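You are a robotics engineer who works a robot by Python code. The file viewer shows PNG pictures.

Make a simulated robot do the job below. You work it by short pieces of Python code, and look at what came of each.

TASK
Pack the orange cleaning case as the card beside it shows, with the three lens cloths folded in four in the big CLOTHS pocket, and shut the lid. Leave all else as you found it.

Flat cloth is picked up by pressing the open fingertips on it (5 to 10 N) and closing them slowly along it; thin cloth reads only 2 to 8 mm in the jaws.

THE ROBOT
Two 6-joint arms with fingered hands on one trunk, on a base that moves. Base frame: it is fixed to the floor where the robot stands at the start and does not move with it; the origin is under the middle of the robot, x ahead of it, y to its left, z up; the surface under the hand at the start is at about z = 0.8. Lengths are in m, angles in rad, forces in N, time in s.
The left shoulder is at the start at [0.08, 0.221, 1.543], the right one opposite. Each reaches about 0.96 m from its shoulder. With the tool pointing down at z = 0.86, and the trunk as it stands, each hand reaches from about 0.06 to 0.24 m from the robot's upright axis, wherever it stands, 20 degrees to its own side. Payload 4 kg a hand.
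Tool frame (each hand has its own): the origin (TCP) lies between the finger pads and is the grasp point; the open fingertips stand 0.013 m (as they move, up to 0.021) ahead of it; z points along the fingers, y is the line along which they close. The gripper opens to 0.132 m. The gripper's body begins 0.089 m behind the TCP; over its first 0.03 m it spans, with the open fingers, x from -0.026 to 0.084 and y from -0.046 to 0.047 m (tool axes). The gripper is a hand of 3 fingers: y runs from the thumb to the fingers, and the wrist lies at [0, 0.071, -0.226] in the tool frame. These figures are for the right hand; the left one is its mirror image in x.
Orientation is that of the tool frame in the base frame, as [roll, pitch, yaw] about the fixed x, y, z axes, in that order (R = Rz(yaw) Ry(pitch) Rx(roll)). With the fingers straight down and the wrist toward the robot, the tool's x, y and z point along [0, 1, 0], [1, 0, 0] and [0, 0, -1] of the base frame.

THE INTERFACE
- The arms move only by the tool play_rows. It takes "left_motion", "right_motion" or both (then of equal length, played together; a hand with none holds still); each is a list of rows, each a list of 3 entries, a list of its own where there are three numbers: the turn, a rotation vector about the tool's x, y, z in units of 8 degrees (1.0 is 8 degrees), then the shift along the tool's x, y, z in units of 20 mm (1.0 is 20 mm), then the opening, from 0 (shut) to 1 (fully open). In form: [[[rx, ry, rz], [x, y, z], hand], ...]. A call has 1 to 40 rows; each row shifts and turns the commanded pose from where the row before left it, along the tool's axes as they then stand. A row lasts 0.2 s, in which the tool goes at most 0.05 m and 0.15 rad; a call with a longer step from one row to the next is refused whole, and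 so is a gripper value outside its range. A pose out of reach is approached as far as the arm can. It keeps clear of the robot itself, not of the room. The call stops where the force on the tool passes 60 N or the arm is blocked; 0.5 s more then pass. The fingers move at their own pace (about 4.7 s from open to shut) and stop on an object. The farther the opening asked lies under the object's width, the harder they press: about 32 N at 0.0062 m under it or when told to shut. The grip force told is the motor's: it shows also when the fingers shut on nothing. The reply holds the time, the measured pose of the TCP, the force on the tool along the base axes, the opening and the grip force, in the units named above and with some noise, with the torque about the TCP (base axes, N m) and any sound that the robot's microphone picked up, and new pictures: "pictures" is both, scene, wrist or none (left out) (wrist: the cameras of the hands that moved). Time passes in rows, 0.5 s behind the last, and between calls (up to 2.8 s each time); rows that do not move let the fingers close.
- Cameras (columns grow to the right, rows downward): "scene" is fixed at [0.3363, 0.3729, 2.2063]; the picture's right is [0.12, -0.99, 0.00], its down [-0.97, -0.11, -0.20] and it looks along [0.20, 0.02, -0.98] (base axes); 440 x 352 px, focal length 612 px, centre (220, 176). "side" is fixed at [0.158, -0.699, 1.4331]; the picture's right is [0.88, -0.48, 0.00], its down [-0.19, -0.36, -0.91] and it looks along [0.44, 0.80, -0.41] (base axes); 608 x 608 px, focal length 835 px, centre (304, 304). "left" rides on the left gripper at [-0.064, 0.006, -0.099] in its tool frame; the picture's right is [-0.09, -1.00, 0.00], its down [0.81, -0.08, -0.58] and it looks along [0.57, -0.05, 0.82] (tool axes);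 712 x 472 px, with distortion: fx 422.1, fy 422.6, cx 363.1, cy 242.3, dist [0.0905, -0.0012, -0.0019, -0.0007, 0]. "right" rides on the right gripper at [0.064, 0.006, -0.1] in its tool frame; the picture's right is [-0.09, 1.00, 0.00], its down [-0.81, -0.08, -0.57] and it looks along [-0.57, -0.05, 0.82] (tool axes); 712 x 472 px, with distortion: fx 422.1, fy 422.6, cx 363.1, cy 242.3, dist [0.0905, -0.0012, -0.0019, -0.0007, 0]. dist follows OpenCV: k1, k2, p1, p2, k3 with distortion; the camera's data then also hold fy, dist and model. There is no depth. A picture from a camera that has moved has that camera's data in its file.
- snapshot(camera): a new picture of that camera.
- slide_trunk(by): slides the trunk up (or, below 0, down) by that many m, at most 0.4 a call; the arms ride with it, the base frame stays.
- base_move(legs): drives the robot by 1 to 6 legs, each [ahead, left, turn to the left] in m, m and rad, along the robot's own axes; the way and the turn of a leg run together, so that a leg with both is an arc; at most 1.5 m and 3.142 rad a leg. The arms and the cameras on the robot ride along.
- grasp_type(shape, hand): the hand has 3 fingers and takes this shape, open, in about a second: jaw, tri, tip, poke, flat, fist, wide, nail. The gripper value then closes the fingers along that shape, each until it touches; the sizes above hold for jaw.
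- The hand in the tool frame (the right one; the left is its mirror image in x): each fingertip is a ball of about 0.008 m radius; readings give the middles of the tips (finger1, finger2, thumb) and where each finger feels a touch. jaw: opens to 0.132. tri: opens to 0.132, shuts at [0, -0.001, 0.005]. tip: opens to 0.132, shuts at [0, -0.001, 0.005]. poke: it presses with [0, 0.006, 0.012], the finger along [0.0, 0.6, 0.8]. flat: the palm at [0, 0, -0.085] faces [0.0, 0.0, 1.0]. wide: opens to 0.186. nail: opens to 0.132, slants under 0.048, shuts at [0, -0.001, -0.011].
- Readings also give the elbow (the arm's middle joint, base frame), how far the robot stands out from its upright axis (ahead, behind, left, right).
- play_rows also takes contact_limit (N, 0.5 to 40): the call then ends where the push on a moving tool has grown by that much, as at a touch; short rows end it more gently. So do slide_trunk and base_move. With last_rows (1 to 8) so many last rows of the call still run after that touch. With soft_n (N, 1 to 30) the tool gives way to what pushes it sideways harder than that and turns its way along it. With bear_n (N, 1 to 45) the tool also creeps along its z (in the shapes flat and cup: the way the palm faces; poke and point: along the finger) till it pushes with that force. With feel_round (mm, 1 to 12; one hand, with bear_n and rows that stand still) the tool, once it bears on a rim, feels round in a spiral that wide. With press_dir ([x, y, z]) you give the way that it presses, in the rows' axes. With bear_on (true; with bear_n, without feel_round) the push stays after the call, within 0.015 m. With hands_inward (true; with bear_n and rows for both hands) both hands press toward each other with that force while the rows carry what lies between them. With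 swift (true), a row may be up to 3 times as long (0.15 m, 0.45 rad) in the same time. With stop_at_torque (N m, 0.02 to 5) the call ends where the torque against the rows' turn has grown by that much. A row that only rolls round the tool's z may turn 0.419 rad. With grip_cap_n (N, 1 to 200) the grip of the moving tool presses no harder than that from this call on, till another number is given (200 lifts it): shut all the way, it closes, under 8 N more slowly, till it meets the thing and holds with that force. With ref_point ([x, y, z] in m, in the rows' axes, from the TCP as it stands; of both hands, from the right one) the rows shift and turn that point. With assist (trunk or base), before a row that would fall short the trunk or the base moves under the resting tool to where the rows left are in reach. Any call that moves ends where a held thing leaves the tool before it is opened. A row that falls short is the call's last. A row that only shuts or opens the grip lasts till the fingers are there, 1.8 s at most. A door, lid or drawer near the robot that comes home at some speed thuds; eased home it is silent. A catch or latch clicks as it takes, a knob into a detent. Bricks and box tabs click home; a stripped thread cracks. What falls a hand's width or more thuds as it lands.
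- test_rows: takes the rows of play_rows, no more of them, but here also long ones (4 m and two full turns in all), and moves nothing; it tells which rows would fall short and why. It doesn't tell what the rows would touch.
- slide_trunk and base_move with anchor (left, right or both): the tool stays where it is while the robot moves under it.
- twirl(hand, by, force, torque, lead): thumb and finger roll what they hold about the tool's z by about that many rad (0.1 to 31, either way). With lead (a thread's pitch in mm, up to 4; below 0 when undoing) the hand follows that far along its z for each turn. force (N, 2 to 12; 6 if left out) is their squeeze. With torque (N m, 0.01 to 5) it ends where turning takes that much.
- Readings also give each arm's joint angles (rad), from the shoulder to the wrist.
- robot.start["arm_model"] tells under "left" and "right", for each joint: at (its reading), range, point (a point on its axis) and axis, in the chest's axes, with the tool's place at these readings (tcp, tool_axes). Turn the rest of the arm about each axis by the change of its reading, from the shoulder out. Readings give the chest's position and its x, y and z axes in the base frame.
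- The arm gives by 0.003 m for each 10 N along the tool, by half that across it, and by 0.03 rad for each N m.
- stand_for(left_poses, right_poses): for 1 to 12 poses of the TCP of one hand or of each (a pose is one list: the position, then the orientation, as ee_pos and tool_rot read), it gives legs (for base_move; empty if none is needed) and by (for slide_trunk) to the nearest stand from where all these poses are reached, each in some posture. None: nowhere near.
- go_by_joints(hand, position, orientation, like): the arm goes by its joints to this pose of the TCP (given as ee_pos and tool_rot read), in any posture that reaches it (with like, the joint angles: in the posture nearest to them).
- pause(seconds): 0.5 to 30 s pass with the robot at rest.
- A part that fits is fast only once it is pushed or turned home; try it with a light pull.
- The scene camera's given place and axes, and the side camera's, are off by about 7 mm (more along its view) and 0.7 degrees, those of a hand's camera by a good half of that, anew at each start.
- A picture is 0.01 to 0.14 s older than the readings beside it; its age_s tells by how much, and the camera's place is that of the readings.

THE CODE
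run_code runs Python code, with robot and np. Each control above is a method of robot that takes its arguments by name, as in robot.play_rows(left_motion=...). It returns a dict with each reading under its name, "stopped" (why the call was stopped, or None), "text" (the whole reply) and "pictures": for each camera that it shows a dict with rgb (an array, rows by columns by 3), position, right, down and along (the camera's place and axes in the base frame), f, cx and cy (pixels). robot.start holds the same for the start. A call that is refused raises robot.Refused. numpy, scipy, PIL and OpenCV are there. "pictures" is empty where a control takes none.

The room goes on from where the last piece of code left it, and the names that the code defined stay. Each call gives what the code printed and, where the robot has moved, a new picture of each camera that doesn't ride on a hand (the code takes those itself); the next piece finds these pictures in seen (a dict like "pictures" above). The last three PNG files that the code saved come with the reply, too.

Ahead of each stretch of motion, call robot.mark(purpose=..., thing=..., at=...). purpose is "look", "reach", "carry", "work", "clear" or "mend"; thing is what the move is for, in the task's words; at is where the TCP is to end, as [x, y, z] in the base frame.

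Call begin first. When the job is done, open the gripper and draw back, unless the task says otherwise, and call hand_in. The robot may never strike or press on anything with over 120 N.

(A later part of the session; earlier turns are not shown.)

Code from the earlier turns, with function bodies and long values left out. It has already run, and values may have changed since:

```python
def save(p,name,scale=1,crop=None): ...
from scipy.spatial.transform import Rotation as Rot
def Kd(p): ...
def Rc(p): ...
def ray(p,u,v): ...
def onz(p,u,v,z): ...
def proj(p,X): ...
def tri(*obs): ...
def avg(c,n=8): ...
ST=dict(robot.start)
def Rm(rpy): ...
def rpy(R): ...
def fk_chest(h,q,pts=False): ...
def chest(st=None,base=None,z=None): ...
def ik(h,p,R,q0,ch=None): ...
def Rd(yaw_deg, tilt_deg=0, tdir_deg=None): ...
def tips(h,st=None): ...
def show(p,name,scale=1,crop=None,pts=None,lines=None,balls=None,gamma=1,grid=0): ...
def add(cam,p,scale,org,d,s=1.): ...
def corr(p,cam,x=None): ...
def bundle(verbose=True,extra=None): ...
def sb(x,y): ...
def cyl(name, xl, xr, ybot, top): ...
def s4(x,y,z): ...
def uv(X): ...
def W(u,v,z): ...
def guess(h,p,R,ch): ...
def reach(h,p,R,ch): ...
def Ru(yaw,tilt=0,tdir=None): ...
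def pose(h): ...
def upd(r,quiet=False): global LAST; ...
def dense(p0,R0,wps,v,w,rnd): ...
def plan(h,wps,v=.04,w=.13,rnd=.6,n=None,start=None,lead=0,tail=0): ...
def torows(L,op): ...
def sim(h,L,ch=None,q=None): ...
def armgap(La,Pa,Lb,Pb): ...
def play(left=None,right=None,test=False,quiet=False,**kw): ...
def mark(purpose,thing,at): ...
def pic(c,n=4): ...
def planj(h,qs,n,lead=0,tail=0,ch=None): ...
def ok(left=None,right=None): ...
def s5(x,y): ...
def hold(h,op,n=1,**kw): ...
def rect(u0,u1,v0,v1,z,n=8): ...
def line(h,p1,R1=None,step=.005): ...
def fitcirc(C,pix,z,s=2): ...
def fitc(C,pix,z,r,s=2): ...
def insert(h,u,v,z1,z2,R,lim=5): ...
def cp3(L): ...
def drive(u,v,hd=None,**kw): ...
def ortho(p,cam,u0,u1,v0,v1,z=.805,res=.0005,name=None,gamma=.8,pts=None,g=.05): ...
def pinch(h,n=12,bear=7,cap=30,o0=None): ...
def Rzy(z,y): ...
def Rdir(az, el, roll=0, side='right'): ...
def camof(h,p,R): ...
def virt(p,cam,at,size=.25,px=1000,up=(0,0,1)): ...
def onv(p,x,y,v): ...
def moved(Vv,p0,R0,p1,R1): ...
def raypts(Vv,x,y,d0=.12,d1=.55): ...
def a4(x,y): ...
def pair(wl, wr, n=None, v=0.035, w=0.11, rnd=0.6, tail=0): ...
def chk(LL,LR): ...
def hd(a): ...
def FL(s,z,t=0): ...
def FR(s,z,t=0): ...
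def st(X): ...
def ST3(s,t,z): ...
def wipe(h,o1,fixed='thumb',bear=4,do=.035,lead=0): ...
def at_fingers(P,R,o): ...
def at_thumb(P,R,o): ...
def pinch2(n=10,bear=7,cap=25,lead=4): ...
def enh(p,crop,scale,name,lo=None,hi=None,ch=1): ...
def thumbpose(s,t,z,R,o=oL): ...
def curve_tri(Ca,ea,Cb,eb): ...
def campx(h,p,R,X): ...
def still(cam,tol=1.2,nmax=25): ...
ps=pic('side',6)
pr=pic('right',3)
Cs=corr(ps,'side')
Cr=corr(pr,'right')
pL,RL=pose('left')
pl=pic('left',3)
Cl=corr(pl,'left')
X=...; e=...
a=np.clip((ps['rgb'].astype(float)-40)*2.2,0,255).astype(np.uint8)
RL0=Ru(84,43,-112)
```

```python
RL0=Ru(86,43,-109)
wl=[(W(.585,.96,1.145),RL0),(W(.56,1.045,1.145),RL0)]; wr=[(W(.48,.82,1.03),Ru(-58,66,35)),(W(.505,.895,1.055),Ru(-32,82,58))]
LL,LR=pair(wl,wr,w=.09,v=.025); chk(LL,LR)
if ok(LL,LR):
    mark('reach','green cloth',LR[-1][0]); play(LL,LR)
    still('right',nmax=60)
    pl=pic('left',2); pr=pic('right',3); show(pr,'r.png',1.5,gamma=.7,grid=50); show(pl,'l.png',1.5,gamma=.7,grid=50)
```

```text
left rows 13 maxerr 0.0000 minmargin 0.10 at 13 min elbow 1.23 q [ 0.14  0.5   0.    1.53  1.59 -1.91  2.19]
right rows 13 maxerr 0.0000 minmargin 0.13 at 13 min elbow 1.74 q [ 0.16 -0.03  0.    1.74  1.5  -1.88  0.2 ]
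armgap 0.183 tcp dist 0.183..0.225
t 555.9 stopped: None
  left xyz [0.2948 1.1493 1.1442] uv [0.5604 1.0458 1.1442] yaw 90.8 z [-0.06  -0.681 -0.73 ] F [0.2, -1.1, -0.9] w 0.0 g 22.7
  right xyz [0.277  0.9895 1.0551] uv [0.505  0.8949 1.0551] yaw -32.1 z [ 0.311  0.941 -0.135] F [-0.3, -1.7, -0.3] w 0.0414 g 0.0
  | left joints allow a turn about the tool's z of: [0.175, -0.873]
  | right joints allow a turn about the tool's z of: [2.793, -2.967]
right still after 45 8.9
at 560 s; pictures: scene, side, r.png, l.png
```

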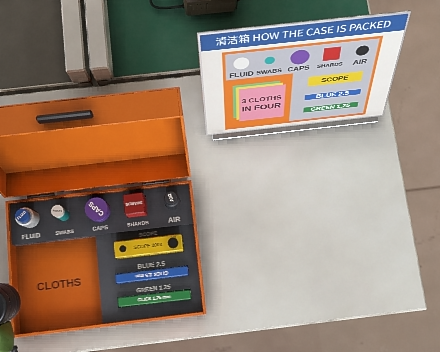

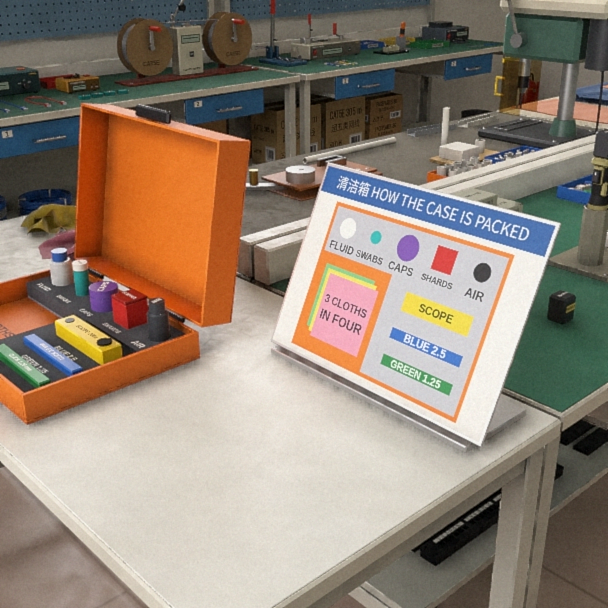

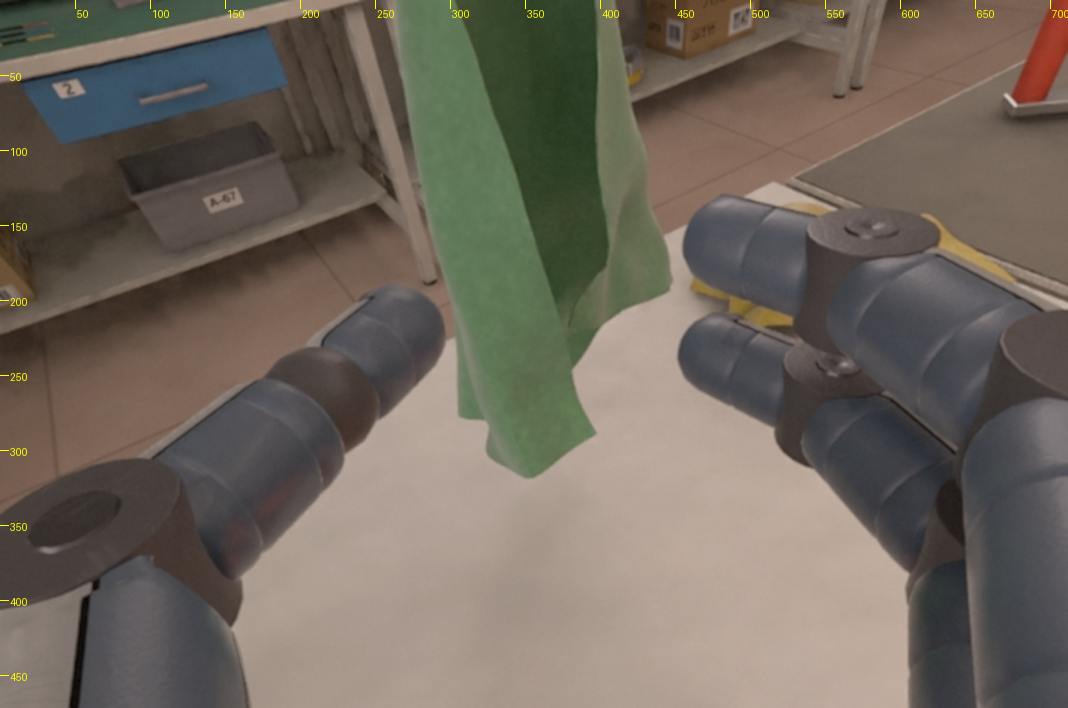

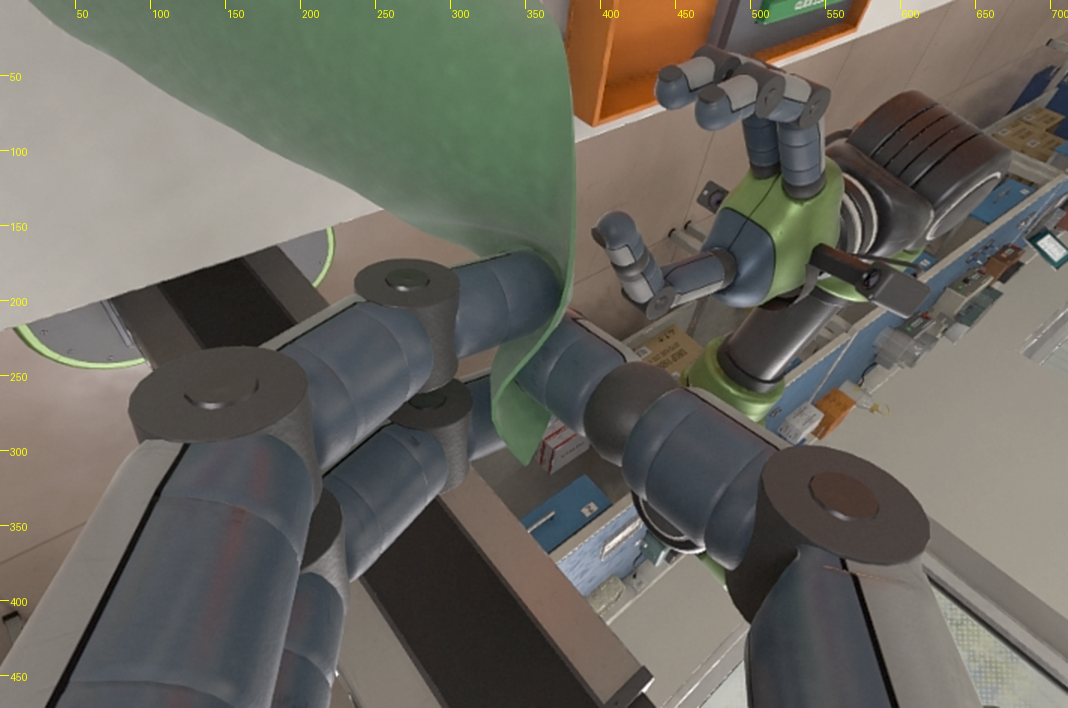

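```python
pLs,RLs=pL,RL; pL,RL=pose('left')
still('right'); pl=pic('left',3); pr=pic('right',4); Cl=corr(pl,'left'); Cr=corr(pr,'right')
# old side view carried along with the left hand
dR=Rot.from_rotvec([0,0,np.radians(2.)]).as_matrix(); C2=dict(Cs); C2['position']=pL+dR@(np.array(Cs['position'])-pLs)
for k in ('right','down','along'): C2[k]=dR@np.array(Cs[k])
show(pr,'r.png',3.2,crop=(250,0,480,330),gamma=.6,grid=20)
E=[(400,0),(398,60),(398,100),(402,140),(404,172),(392,195)]
for X,e in curve_tri(Cr,E,C2,[(10,122),(10.5,150),(10.5,190),(3,197)]): print('P edge',uv(X).round(3),e,round(np.linalg.norm(X-pL),3),proj(Cl,X)[0].round())
X,e=tri((Cr,397,288),(C2,9.3,224)); print('Q',uv(X),e,np.linalg.norm(X-pL))
X,e=tri((Cr,447,192),(C2,49,214)); print('fold',uv(X),e,np.linalg.norm(X-pL))
for px in E[:5]+[(308,0),(340,100),(362,180)]:
    o,w=ray(Cr,*px); print(px,[(tuple(float(a) for a in uv(o+w*d).round(3)),round(float(np.linalg.norm(o+w*d-pL)),3)) for d in (.18,.21,.24)])
```

```text
right still after 0 5.0
P edge [0.579 0.982 1.076] [0.0003, 0.0003] 0.095 [377.  29.]
P edge [0.574 0.979 1.055] [0.0, 0.0] 0.113 [348.  18.]
P edge [0.569 0.972 1.041] [0.0004, 0.0004] 0.127 [338.  16.]
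P edge [0.564 0.964 1.025] [0.0005, 0.0005] 0.145 [330.  11.]
P edge [0.558 0.955 1.015] [0.0, 0.0] 0.158 [332.  13.]
P edge [0.556 0.963 0.998] [0.0001, 0.0001] 0.168 [300.   8.]
Q [0.5459 0.9532 0.9394] [0.0022, 0.0022] 0.22522263561059733
fold [0.6525 1.0265 0.9168] [0.0018, 0.0018] 0.24605003108266385
(400, 0) [((0.563, 0.959, 1.084), 0.106), ((0.58, 0.983, 1.076), 0.095), ((0.597, 1.006, 1.069), 0.093)]
(398, 60) [((0.558, 0.955, 1.066), 0.12), ((0.574, 0.978, 1.055), 0.113), ((0.59, 1.001, 1.044), 0.113)]
(398, 100) [((0.554, 0.951, 1.053), 0.132), ((0.57, 0.973, 1.04), 0.127), ((0.585, 0.996, 1.027), 0.13)]
(402, 140) [((0.551, 0.945, 1.039), 0.146), ((0.566, 0.966, 1.024), 0.145), ((0.581, 0.987, 1.009), 0.149)]
(404, 172) [((0.547, 0.939, 1.028), 0.158), ((0.561, 0.959, 1.011), 0.159), ((0.576, 0.979, 0.994), 0.165)]
(308, 0) [((0.535, 0.976, 1.087), 0.093), ((0.547, 1.003, 1.08), 0.078), ((0.559, 1.029, 1.073), 0.073)]
(340, 100) [((0.535, 0.964, 1.055), 0.124), ((0.547, 0.988, 1.042), 0.118), ((0.56, 1.013, 1.03), 0.119)]
(362, 180) [((0.531, 0.948, 1.027), 0.156), ((0.543, 0.969, 1.01), 0.156), ((0.555, 0.991, 0.992), 0.161)]
at 560 s; pictures: r.png
```

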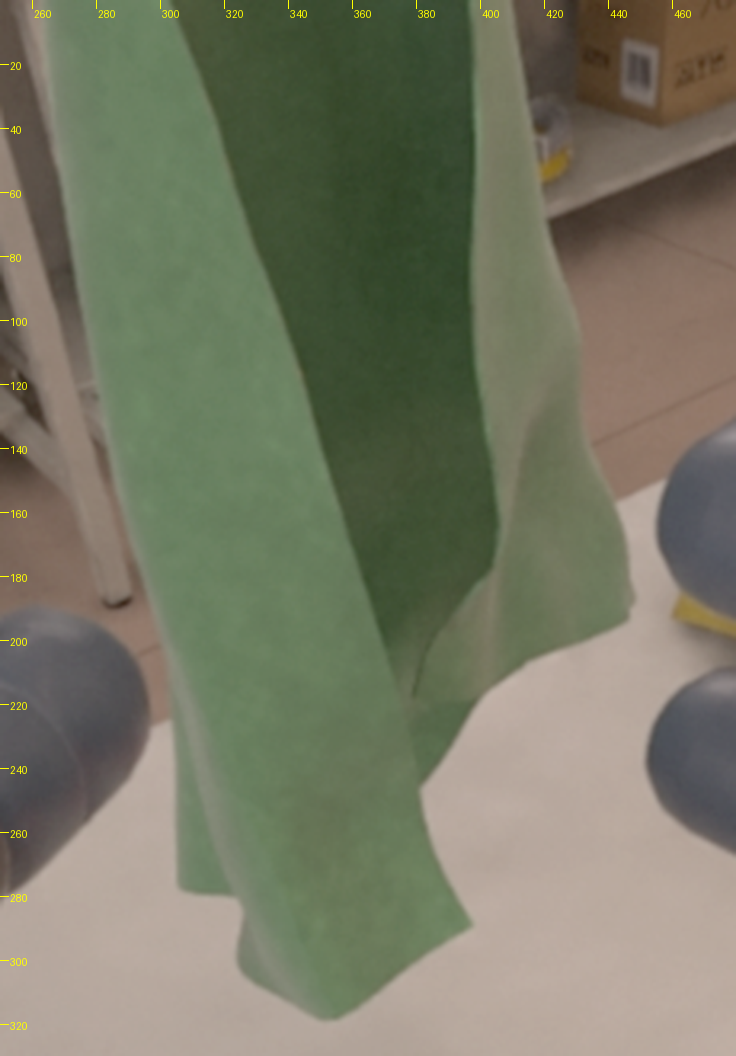

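```python
Cr0=Cr
for X,e in curve_tri(Cl,[(379,70),(376,40),(369,17),(359,1)],Cr,[(397,-40),(397,0),(398,60),(398,100),(402,140)]): print('L edge',uv(X).round(3),e)
Rg=Ru(-28,72,62); Eg=W(.575,.980,1.058)
L=plan('right',[(Eg+Rg@[0,.006,-.035],Rg)],v=.025); sim('right',L); chk([pose('left')]*len(L),L)
op=np.linspace(.33,.2,len(L))[1:]
if ok(right=(L,op)):
    mark('reach','green cloth',L[-1][0]); play(right=(L,op))
    pr=pic('right',4); pl=pic('left',3); show(pr,'r.png',1.5,gamma=.7,grid=50); show(pl,'l.png',1.5,gamma=.7,grid=50)
```

```text
L edge [0.55  0.953 1.055] [0.0043, 0.0043]
L edge [0.566 0.966 1.061] [0.0, 0.0]
L edge [0.589 0.997 1.087] [0.0003, 0.0003]
L edge [0.593 1.001 1.085] [0.0011, 0.0011]
right rows 6 maxerr 0.0000 minmargin 0.13 at 0 min elbow 1.64 q [ 0.    0.18  0.    1.64  1.39 -1.85  0.4 ]
left rows 6 maxerr 0.0000 minmargin 0.10 at 0 min elbow 1.53 q [ 0.14  0.5   0.    1.53  1.59 -1.91  2.19]
right rows 6 maxerr 0.0000 minmargin 0.13 at 0 min elbow 1.64 q [ 0.    0.18  0.    1.64  1.39 -1.85  0.4 ]
armgap 0.124 tcp dist 0.124..0.184
t 561.8 stopped: None
  left xyz [0.2949 1.1494 1.1443] uv [0.5606 1.0459 1.1443] yaw 90.8 z [-0.06  -0.681 -0.73 ] F [0.2, -1.2, -1.0] w 0.0 g 22.3
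  right xyz [0.3215 1.0556 1.0682] uv [0.564  0.9484 1.0682] yaw -27.8 z [ 0.23   0.922 -0.312] F [-0.4, -1.7, 0.4] w 0.0262 g 0.0
  | right joints allow a turn about the tool's z of: [2.443, -3.316]
at 562 s; pictures: scene, side, r.png, l.png
```

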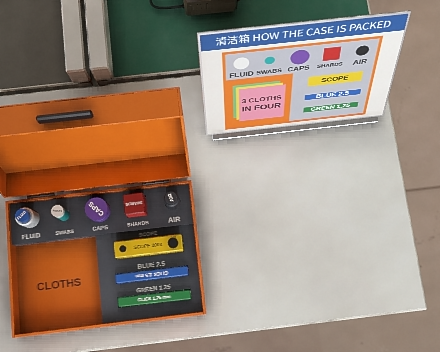

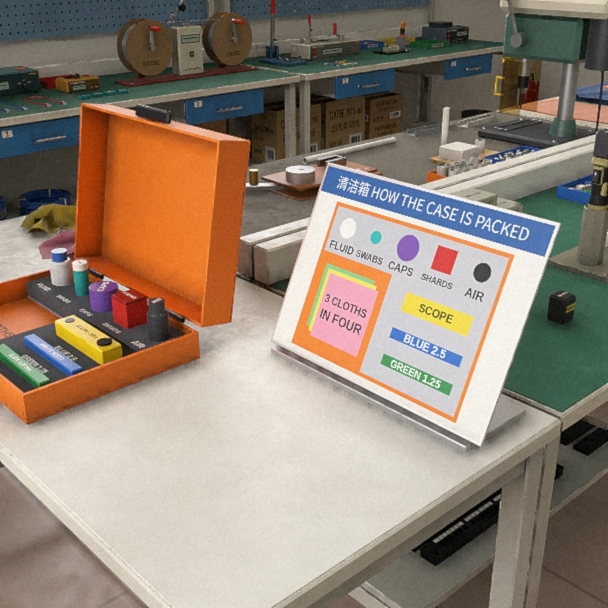

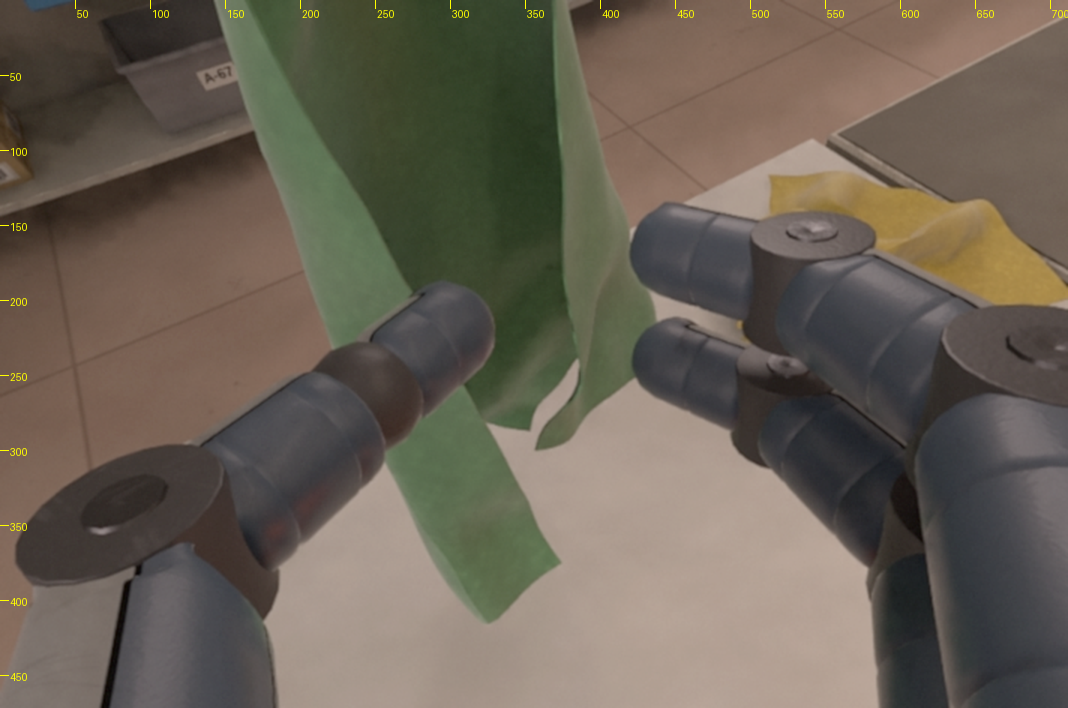

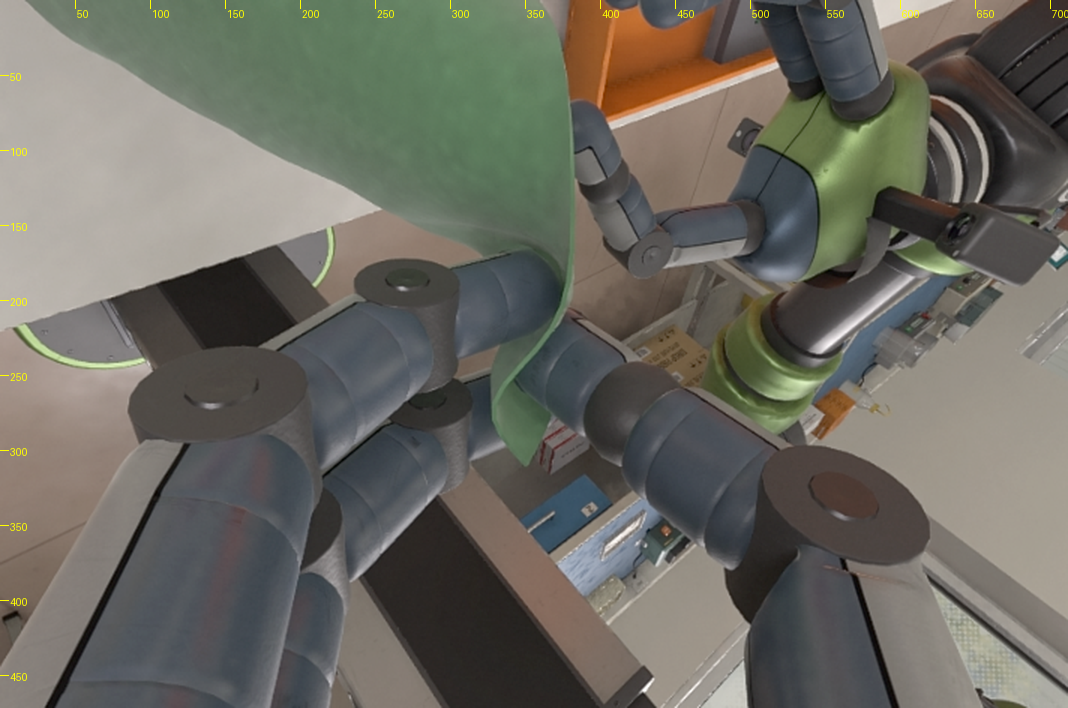

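```python
Cr=corr(pr,'right'); Cl=corr(pl,'left'); pR,RR=pose('right')
show(pr,'r.png',3.5,crop=(300,0,480,320),gamma=.6,grid=20)
for n,a,b in [('P',(357,298),(378,218)),('kink',(386,243),(404,177)),('Q',(373,374),(397,288)),('X',(353,286),(305,277))]:
    X,e=tri((Cr,*a),(Cr0,*b)); print(n,uv(X),e,round(np.linalg.norm(X-pL),3))
E1=[(369,0),(370,50),(374,110),(375,160),(378,195),(385,230),(384,255),(372,276)]
for X,e in curve_tri(Cr,E1,Cr0,[(396,-60),(398,0),(398,60),(398,100),(402,140),(405,165),(404,177),(390,194),(381,205),(378,218)]): print('edge',uv(X).round(3),e,round(np.linalg.norm(X-pL),3),(RR.T@(X-pR)).round(3))
for X,e in curve_tri(Cr,[(160,0),(205,90),(250,160)],Cr0,[(285,-60),(306,0),(340,100),(362,180)]): print('Qedge',uv(X).round(3),e,(RR.T@(X-pR)).round(3))
for X,e in curve_tri(Cr,[(424,252),(405,266),(390,280),(378,293)],Cr0,[(447,192),(430,199),(412,207),(400,217),(378,218)]): print('hem',uv(X).round(3),e,(RR.T@(X-pR)).round(3))
```

```text
P [0.5647 0.9895 0.9595] [0.0025, 0.0025] 0.193
kink [0.5947 1.0048 0.9684] [0.0009, 0.0009] 0.184
Q [0.5555 0.9608 0.9263] [0.0019, 0.0019] 0.234
X [0.5523 1.0428 0.8843] [0.0298, 0.0298] 0.26
edge [0.605 1.02  1.086] [0.0001, 0.0001] 0.078 [0.042 0.003 0.072]
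edge [0.601 1.013 1.073] [0.0001, 0.0001] 0.088 [0.028 0.002 0.069]
edge [0.602 1.017 1.045] [0.0, 0.0] 0.112 [0.002 0.002 0.082]
edge [0.599 1.015 1.02 ] [0.0, 0.0] 0.134 [-0.023  0.     0.086]
edge [0.596 1.01  1.002] [0.0, 0.0] 0.151 [-0.042 -0.     0.087]
edge [0.599 1.011 0.97 ] [0.0, 0.0] 0.182 [-0.071  0.002  0.099]
edge [0.586 0.991 0.981] [0.0012, 0.0012] 0.174 [-0.068 -0.001  0.073]
edge [0.569 0.969 1.004] [0.0, 0.0] 0.16 [-0.054 -0.005  0.04 ]
Qedge [0.543 1.012 1.103] [0.0046, 0.0046] [ 0.048 -0.048  0.033]
Qedge [0.54  0.994 1.092] [0.0001, 0.0001] [ 0.032 -0.042  0.02 ]
Qedge [0.543 0.991 1.068] [0.0002, 0.0002] [ 0.009 -0.038  0.026]
hem [0.62  1.003 0.941] [0.0, 0.0] [-0.097  0.024  0.11 ]
hem [0.602 0.996 0.949] [0.0001, 0.0001] [-0.094  0.012  0.094]
hem [0.588 0.988 0.958] [0.0001, 0.0001] [-0.09   0.002  0.078]
hem [0.577 0.984 0.961] [0.0, 0.0] [-0.091 -0.005  0.069]
at 562 s; pictures: r.png
```

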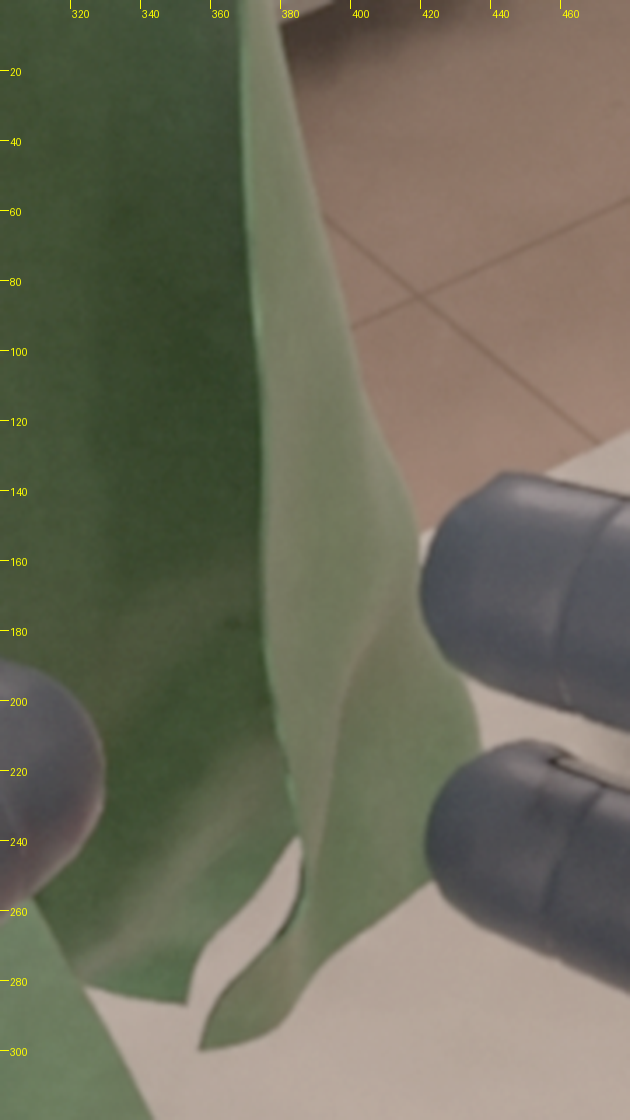

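```python
Cr1=Cr
Rg=Ru(-22,74,68); Eg=W(.588,.999,1.04)
L=plan('right',[(Eg+Rg@[0,.004,-.008],Rg)],v=.018); sim('right',L); chk([pose('left')]*len(L),L)
if ok(right=L):
    mark('reach','green cloth',L[-1][0]); play(right=L)
    still('right',nmax=30); pr=pic('right',4); pl=pic('left',3); show(pr,'r.png',1.5,gamma=.7,grid=50); show(pl,'l.png',1.5,gamma=.7,grid=50)
```

```text
right rows 6 maxerr 0.0000 minmargin 0.16 at 0 min elbow 1.36 q [-0.07  0.31  0.    1.36  1.38 -1.84  0.23]
left rows 6 maxerr 0.0000 minmargin 0.10 at 0 min elbow 1.53 q [ 0.14  0.5   0.    1.53  1.59 -1.91  2.19]
right rows 6 maxerr 0.0000 minmargin 0.16 at 0 min elbow 1.36 q [-0.07  0.31  0.    1.36  1.38 -1.84  0.23]
armgap 0.118 tcp dist 0.118..0.124
t 563.4 stopped: None
  left xyz [0.295  1.1496 1.1442] uv [0.5607 1.046  1.1442] yaw 90.8 z [-0.06  -0.681 -0.73 ] F [0.2, -1.3, -0.9] w 0.0 g 22.5
  right xyz [0.3357 1.1029 1.0424] uv [0.5891 0.991  1.0424] yaw -22.0 z [ 0.138  0.952 -0.274] F [0.1, -2.6, -0.1] w 0.0265 g 0.2
  | right joints allow a turn about the tool's z of: [2.618, -3.142]
right still after 3 5.5
at 564 s; pictures: scene, side, r.png, l.png
```

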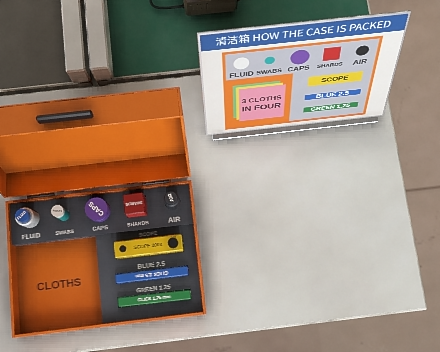

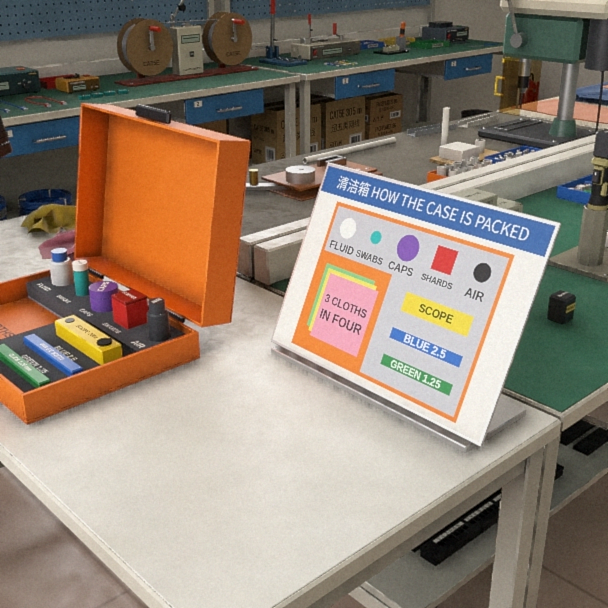

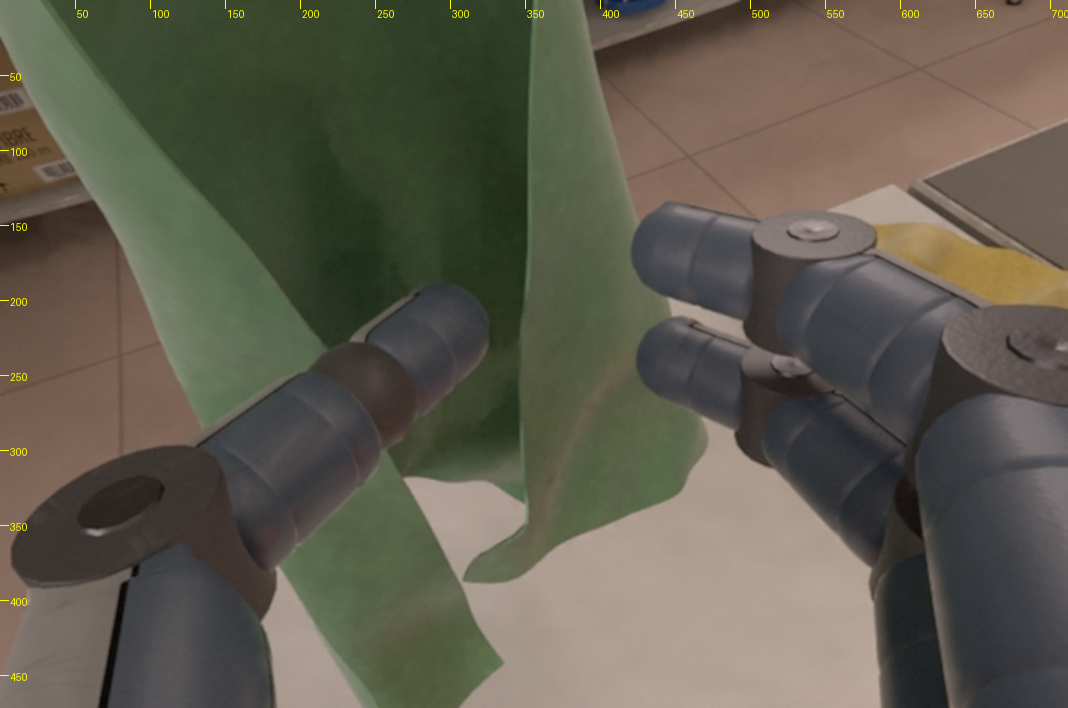

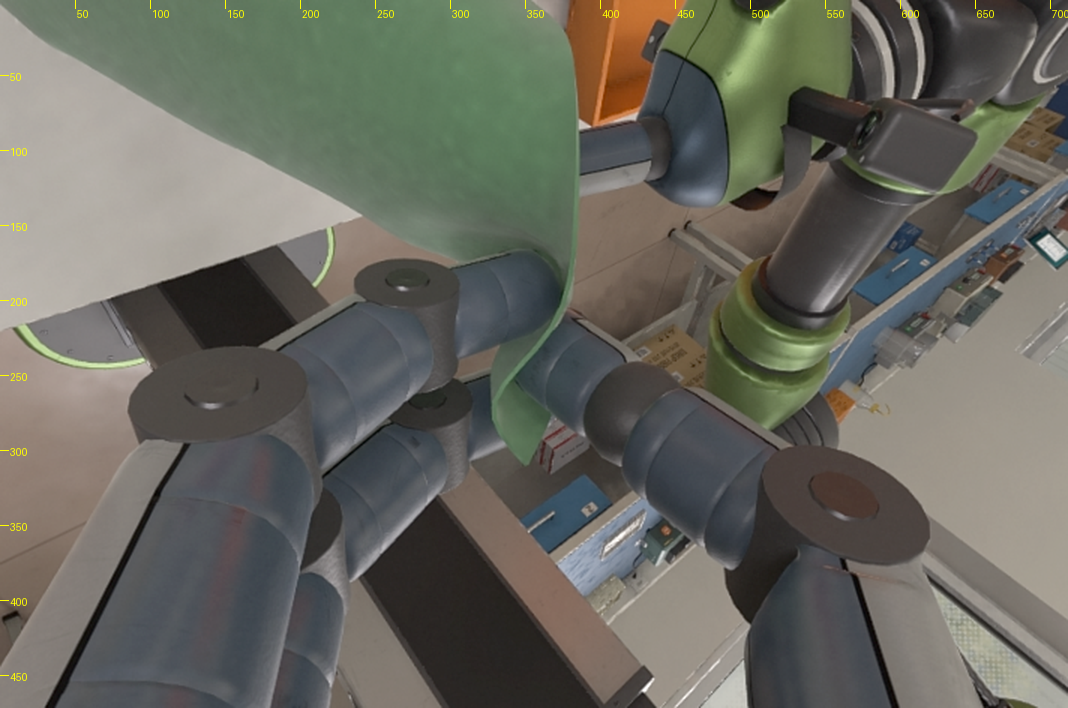

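```python
Cr=corr(pr,'right'); pR,RR=pose('right')
for n,a,b,c_ in [('P',(309,385),(357,298),(378,218)),('kink',(351,345),(386,243),(404,177)),('Q',(335,441),(373,374),(397,288))]:
    for obs in ([(Cr,*a),(Cr1,*b)],[(Cr,*a),(Cr0,*c_)]):
        X,e=tri(*obs); print(n,uv(X).round(3),e,round(np.linalg.norm(X-pL),3),(RR.T@(X-pR)).round(3))
E2=[(355,0),(353,60),(351,130),(350,190),(347,240),(347,300),(351,340)]
for X,e in curve_tri(Cr,E2,Cr1,[(368,-50),(369,0),(370,50),(374,110),(375,160),(378,195),(385,230),(386,245)]): print('edge',uv(X).round(3),e,round(np.linalg.norm(X-pL),3),(RR.T@(X-pR)).round(3))
```

```text
P [0.557 0.967 1.006] [0.004, 0.004] 0.159 [-0.044 -0.021 -0.023]
P [0.555 0.984 0.97 ] [0.0031, 0.0031] 0.185 [-0.075 -0.029  0.001]
kink [0.57  0.958 1.043] [0.0018, 0.0018] 0.135 [-0.01  -0.005 -0.037]
kink [0.574 0.982 0.991] [0.0027, 0.0027] 0.166 [-0.053 -0.01   0.001]
Q [0.556 0.971 0.917] [0.0084, 0.0084] 0.239 [-0.129 -0.024  0.004]
Q [0.557 0.975 0.915] [0.0056, 0.0056] 0.24 [-0.13  -0.025  0.009]
edge [0.59  0.992 1.097] [0.0, 0.0] 0.078 [ 0.052  0.001 -0.014]
edge [0.586 0.986 1.09 ] [0.0001, 0.0001] 0.085 [ 0.044 -0.001 -0.019]
edge [0.582 0.977 1.083] [0.0001, 0.0001] 0.094 [ 0.035 -0.002 -0.026]
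edge [0.578 0.971 1.076] [0.0001, 0.0001] 0.103 [ 0.026 -0.003 -0.031]
edge [0.574 0.965 1.071] [0.0001, 0.0001] 0.11 [ 0.019 -0.004 -0.037]
edge [0.57  0.957 1.064] [0.0, 0.0] 0.12 [ 0.011 -0.005 -0.043]
edge [0.568 0.952 1.06 ] [0.0, 0.0] 0.126 [ 0.005 -0.005 -0.047]
at 564 s; pictures: none, as the robot has not moved
```

```python
L=plan('right',[(pR+RR@[-.002,-.001,.020],RR)],v=.01,tail=4); n=len(L)-1
op=np.r_[[.2]*(n-5),np.linspace(.2,0,5)[1:],0]
if ok(right=(L,op)):
    mark('reach','green cloth',L[-1][0]); r=play(right=(L,op),grip_cap_n=2)
    pr=pic('right',4); pl=pic('left',3); show(pr,'r.png',1.5,gamma=.7,grid=50); show(pl,'l.png',1.5,gamma=.7,grid=50); print(r['text'][:900])
```

```text
t 566.2 stopped: None
  left xyz [0.2951 1.1497 1.1441] uv [0.5608 1.0461 1.1441] yaw 90.8 z [-0.062 -0.681 -0.729] F [0.2, -1.3, -0.9] w 0.0 g 21.7
  right xyz [0.3375 1.1213 1.0347] uv [0.5952 1.0084 1.0347] yaw -21.9 z [ 0.136  0.952 -0.274] F [-0.3, -2.4, 0.5] w 0.0187 g 1.6
  | left_mean force: [0.17, -1.23, -0.99]
  | right_mean force: [-0.26, -2.32, 0.64]
  | right joints allow a turn about the tool's z of: [2.618, -3.142]
t: 566.2
left_ee_pos: [0.2951, 1.1497, 1.1441]
left_tool_rot: [-2.405, -0.175, -3.043]
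left_contact_force: [0.2, -1.3, -0.9]
left_mean force: [0.17, -1.23, -0.99]
left_moment: [0.04, -0.02, 0.03]
left_gripper_width: 0.0
left_gripper_force: 21.7
left_shape: jaw
left_fingertips: [[-0.0118, 0.0052, 0.0042], [0.012, 0.0014, 0.0038], [0.0, -0.0045, 0.002]]
left_joint angles: [0.141, 0.492, 0.0, 1.553, 1.592, -1.909, 2.201]
left_elbow: [-0.006, 1.232, 1.141]
right_ee_pos: [0.3375, 1.1213, 1.0347]
right_tool_rot: [3.129, -1.293, 1.442]
right_contact_force: [-0.3, -2.4, 0.5]
right_mean force: [-0.26, -2.32, 0.64]
right_moment: [0.04, 0.02, -0.16]
right_gripper_width: 0.0187
right_gripper_force: 1.6
right_shape: jaw
right_fingertips: [[0.0118, 0.0157, 0.0051], [-0.0123, 0.0158, 0.0055], [-0.0002, -0.018, 0.0036]]
right_joint angles: [-0.106, 0.318, 0.0, 1.332, 1.368, -1.805, 0.208]
right_elbow: [
at 567 s; pictures: scene, side, r.png, l.png
```

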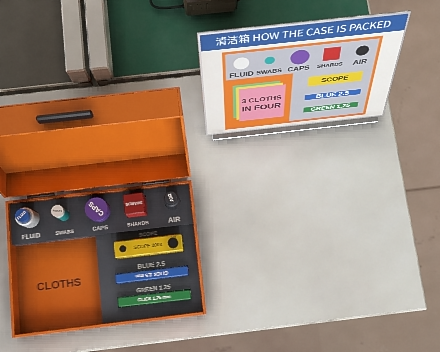

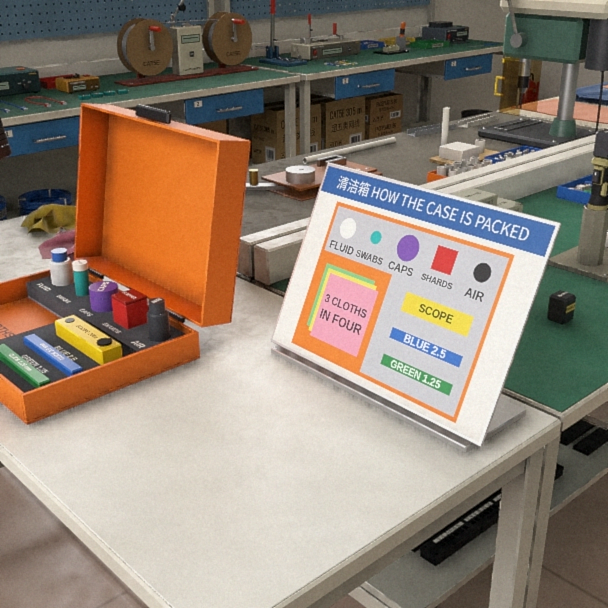

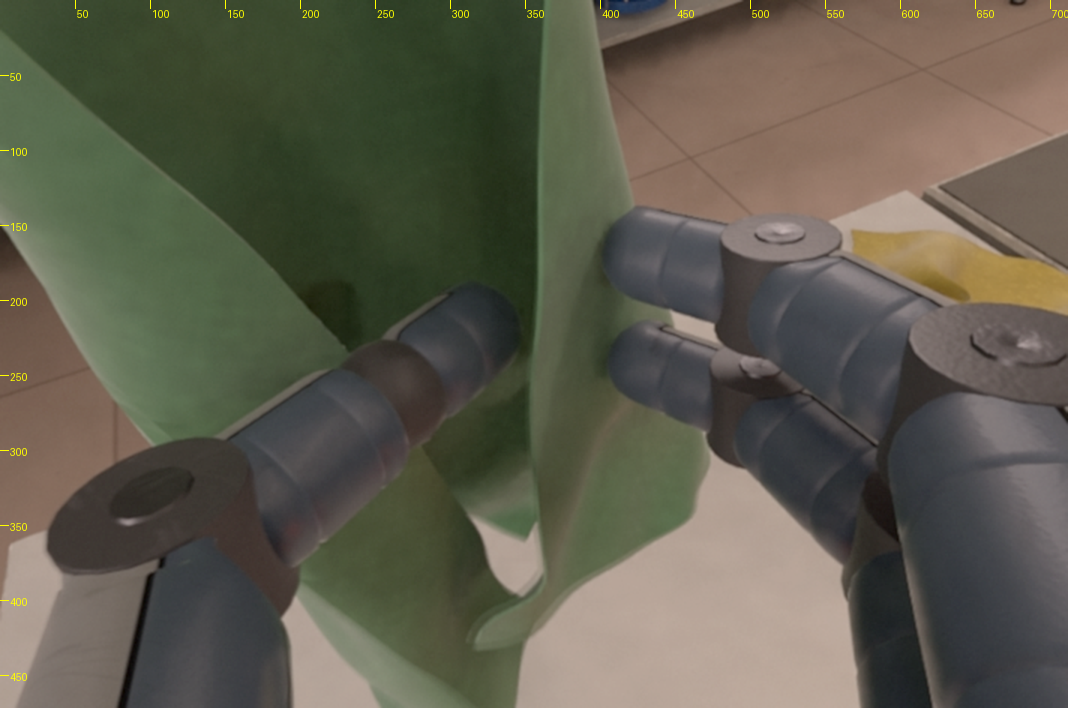

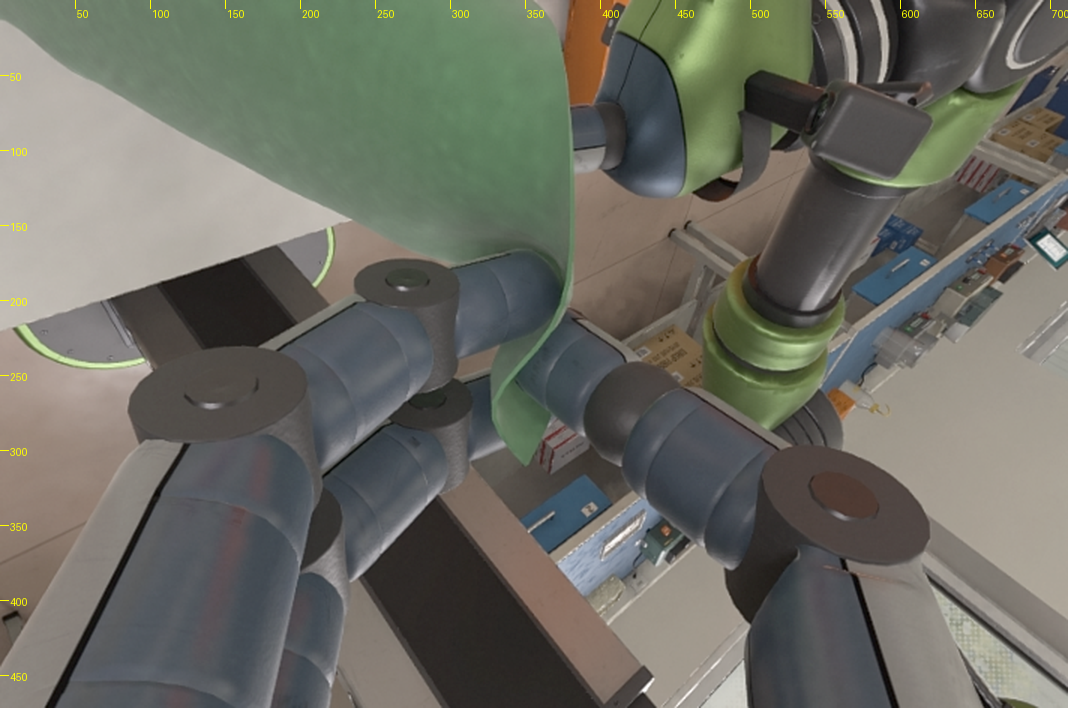

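```python
r=hold('right',0.0,8,grip_cap_n=2.5)
pr=pic('right',4); show(pr,'r.png',1.5,gamma=.7,grid=50); print(ST['right_fingertips'])
```

```text
t 568.3 stopped: None
  left xyz [0.2951 1.1497 1.1441] uv [0.5608 1.0461 1.1441] yaw 90.8 z [-0.062 -0.681 -0.729] F [0.3, -1.3, -0.9] w 0.0 g 22.2
  right xyz [0.3375 1.1213 1.0347] uv [0.5952 1.0084 1.0347] yaw -21.9 z [ 0.136  0.952 -0.274] F [-0.4, -2.3, 0.6] w 0.0173 g 2.6
  | left_mean force: [0.22, -1.27, -0.94]
  | right_mean force: [-0.25, -2.33, 0.63]
  | right joints allow a turn about the tool's z of: [2.618, -3.142]
[[0.0123, 0.0149, 0.0051], [-0.0118, 0.0148, 0.0043], [0.0003, -0.015, 0.0027]]
at 568 s; pictures: scene, side, r.png
```

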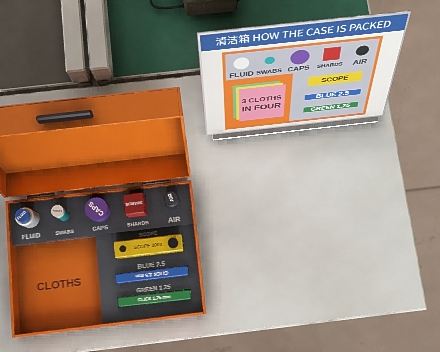

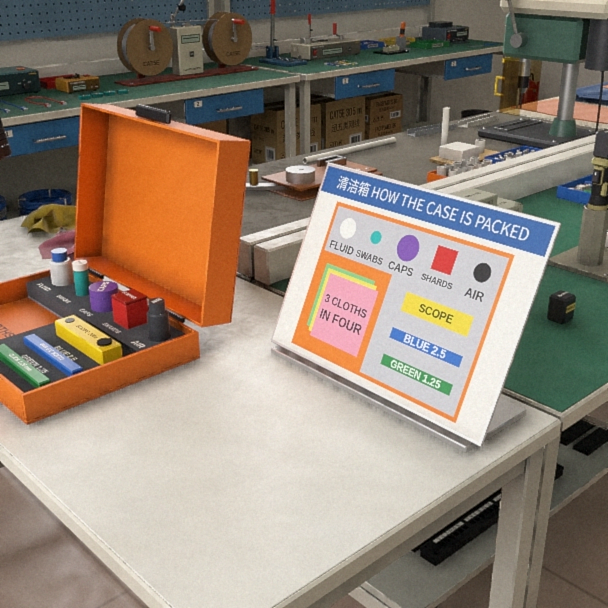

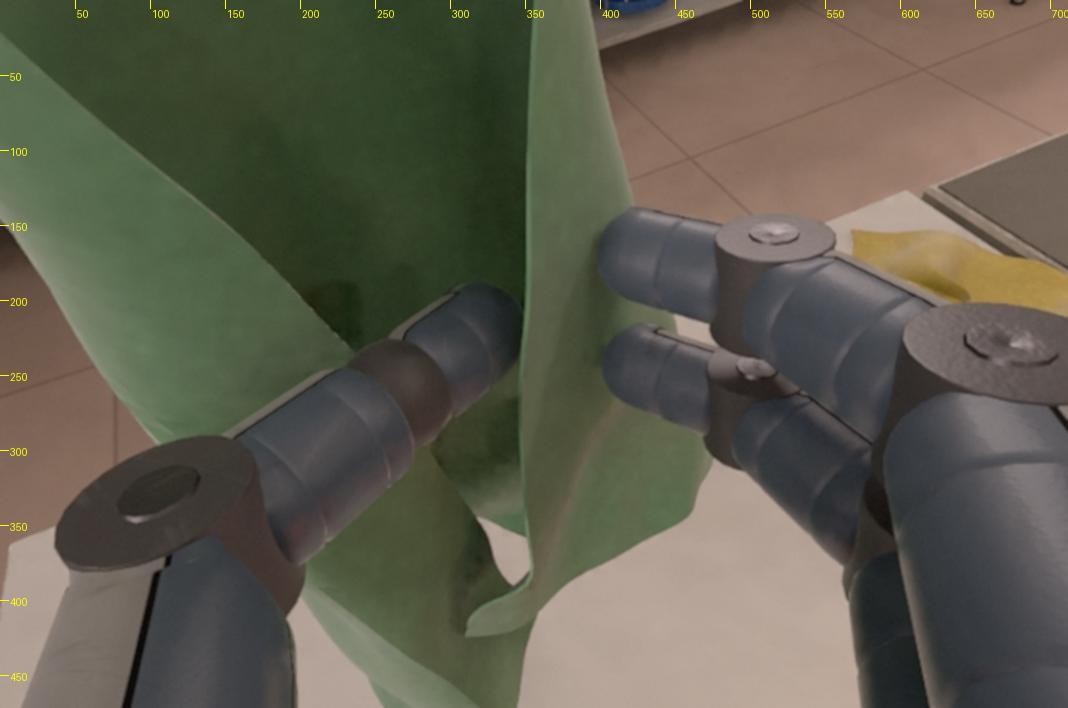

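```python
pR,RR=pose('right')
L=plan('right',[(pR+RR@[-.042,0,.002],RR)],v=.012,lead=2); n=len(L)-1
op=np.r_[.08,[.03]*(n-1)]
sim('right',L)
if ok(right=(L,op)):
    mark('reach','green cloth',L[-1][0]); r=play(right=(L,op),grip_cap_n=20)
    pr=pic('right',4); show(pr,'r.png',1.5,gamma=.7,grid=50); print(ST['right_fingertips'], np.linalg.norm(pose('right')[0]-pL))
```

```text
right rows 8 maxerr 0.0000 minmargin 0.21 at 2 min elbow 1.19 q [-0.09  0.33  0.    1.19  1.34 -1.79  0.08]
t 570.6 stopped: None
  left xyz [0.295  1.1485 1.1415] uv [0.5604 1.045  1.1415] yaw 90.9 z [-0.067 -0.681 -0.73 ] F [1.5, -2.6, -8.3] w 0.0 g 22.2
  right xyz [0.3366 1.1125 0.9971] uv [0.5923 1.0001 0.9971] yaw -21.8 z [ 0.135  0.953 -0.269] F [-2.0, -0.1, 7.9] w 0.0089 g 19.5
  | right joints allow a turn about the tool's z of: [2.618, -3.142]
[[0.0119, 0.0066, 0.0023], [-0.0121, 0.0061, 0.002], [-0.0004, -0.0043, -0.0002]] 0.15728919225426785
at 571 s; pictures: scene, side, r.png
```

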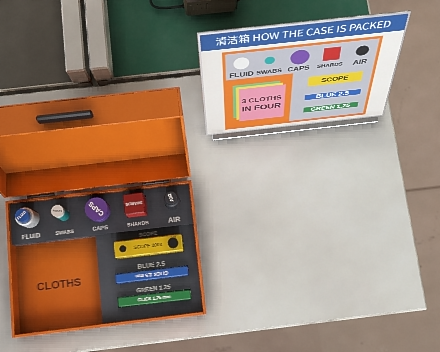

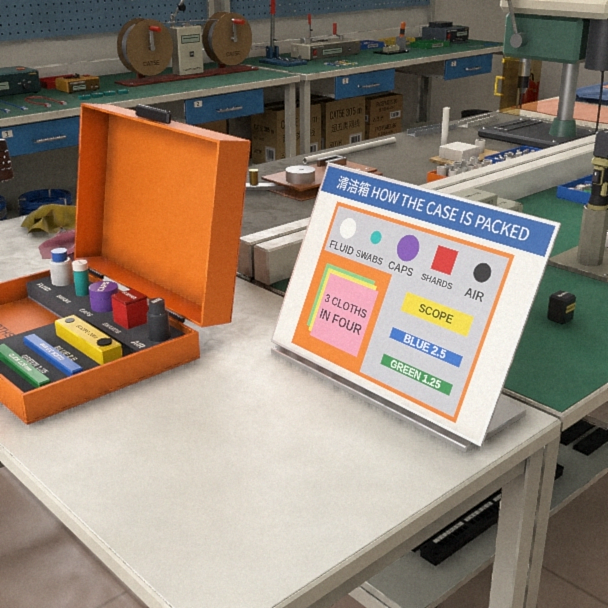

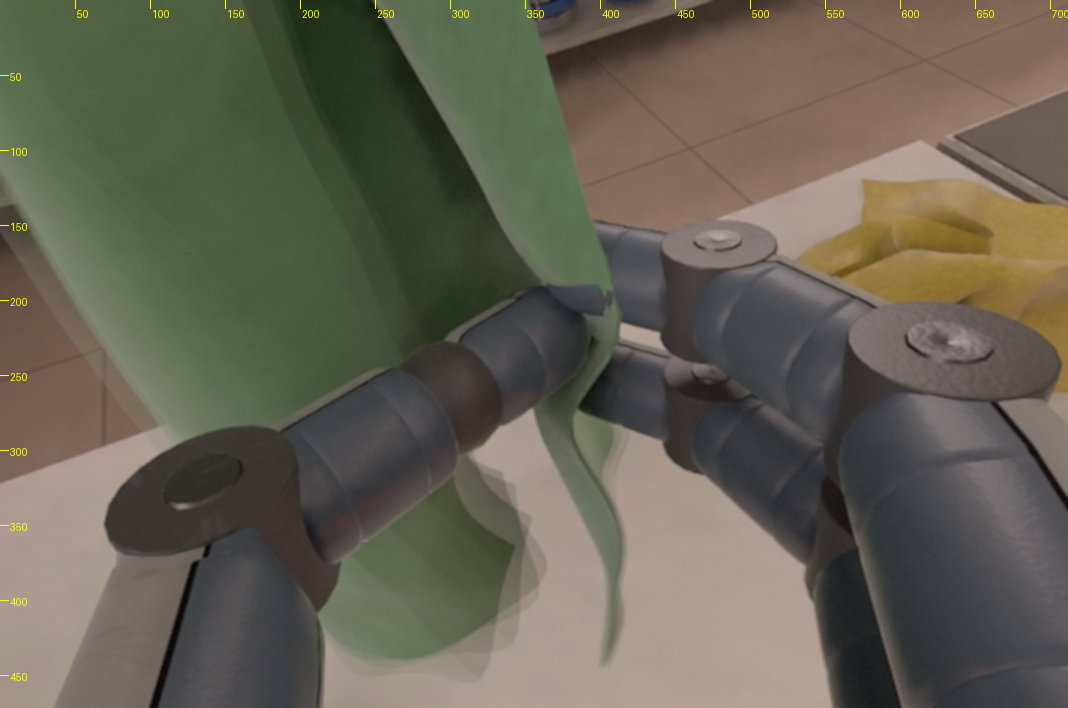

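```python
pR,RR=pose('right')
L=plan('right',[(pR+RR@[.012,0,0],RR)],n=4); op=[.06,.11,.11,.11]
mark('reach','green cloth',pR+RR@[-.015,0,0]); r=play(right=(L,op))
still('right',nmax=30); pr=pic('right',4); show(pr,'r.png',1.5,gamma=.7,grid=50); print(ST['right_fingertips'], np.linalg.norm(pose('right')[0]-pL))
```

```text
t 572.3 stopped: None
  left xyz [0.2951 1.1497 1.1443] uv [0.5608 1.0461 1.1443] yaw 90.8 z [-0.06 -0.68 -0.73] F [-0.2, -0.4, -0.9] w 0.0 g 22.7
  right xyz [0.3366 1.1155 1.0056] uv [0.593  1.003  1.0056] yaw -21.9 z [ 0.136  0.952 -0.275] F [-0.4, -2.0, -0.2] w 0.015 g 0.0
  | right joints allow a turn about the tool's z of: [2.618, -3.142]
right still after 29 74.2
[[0.0112, 0.0153, 0.0049], [-0.0122, 0.0154, 0.0047], [-0.0006, -0.016, 0.0036]] 0.14865947665722498
at 576 s; pictures: scene, side, r.png
```

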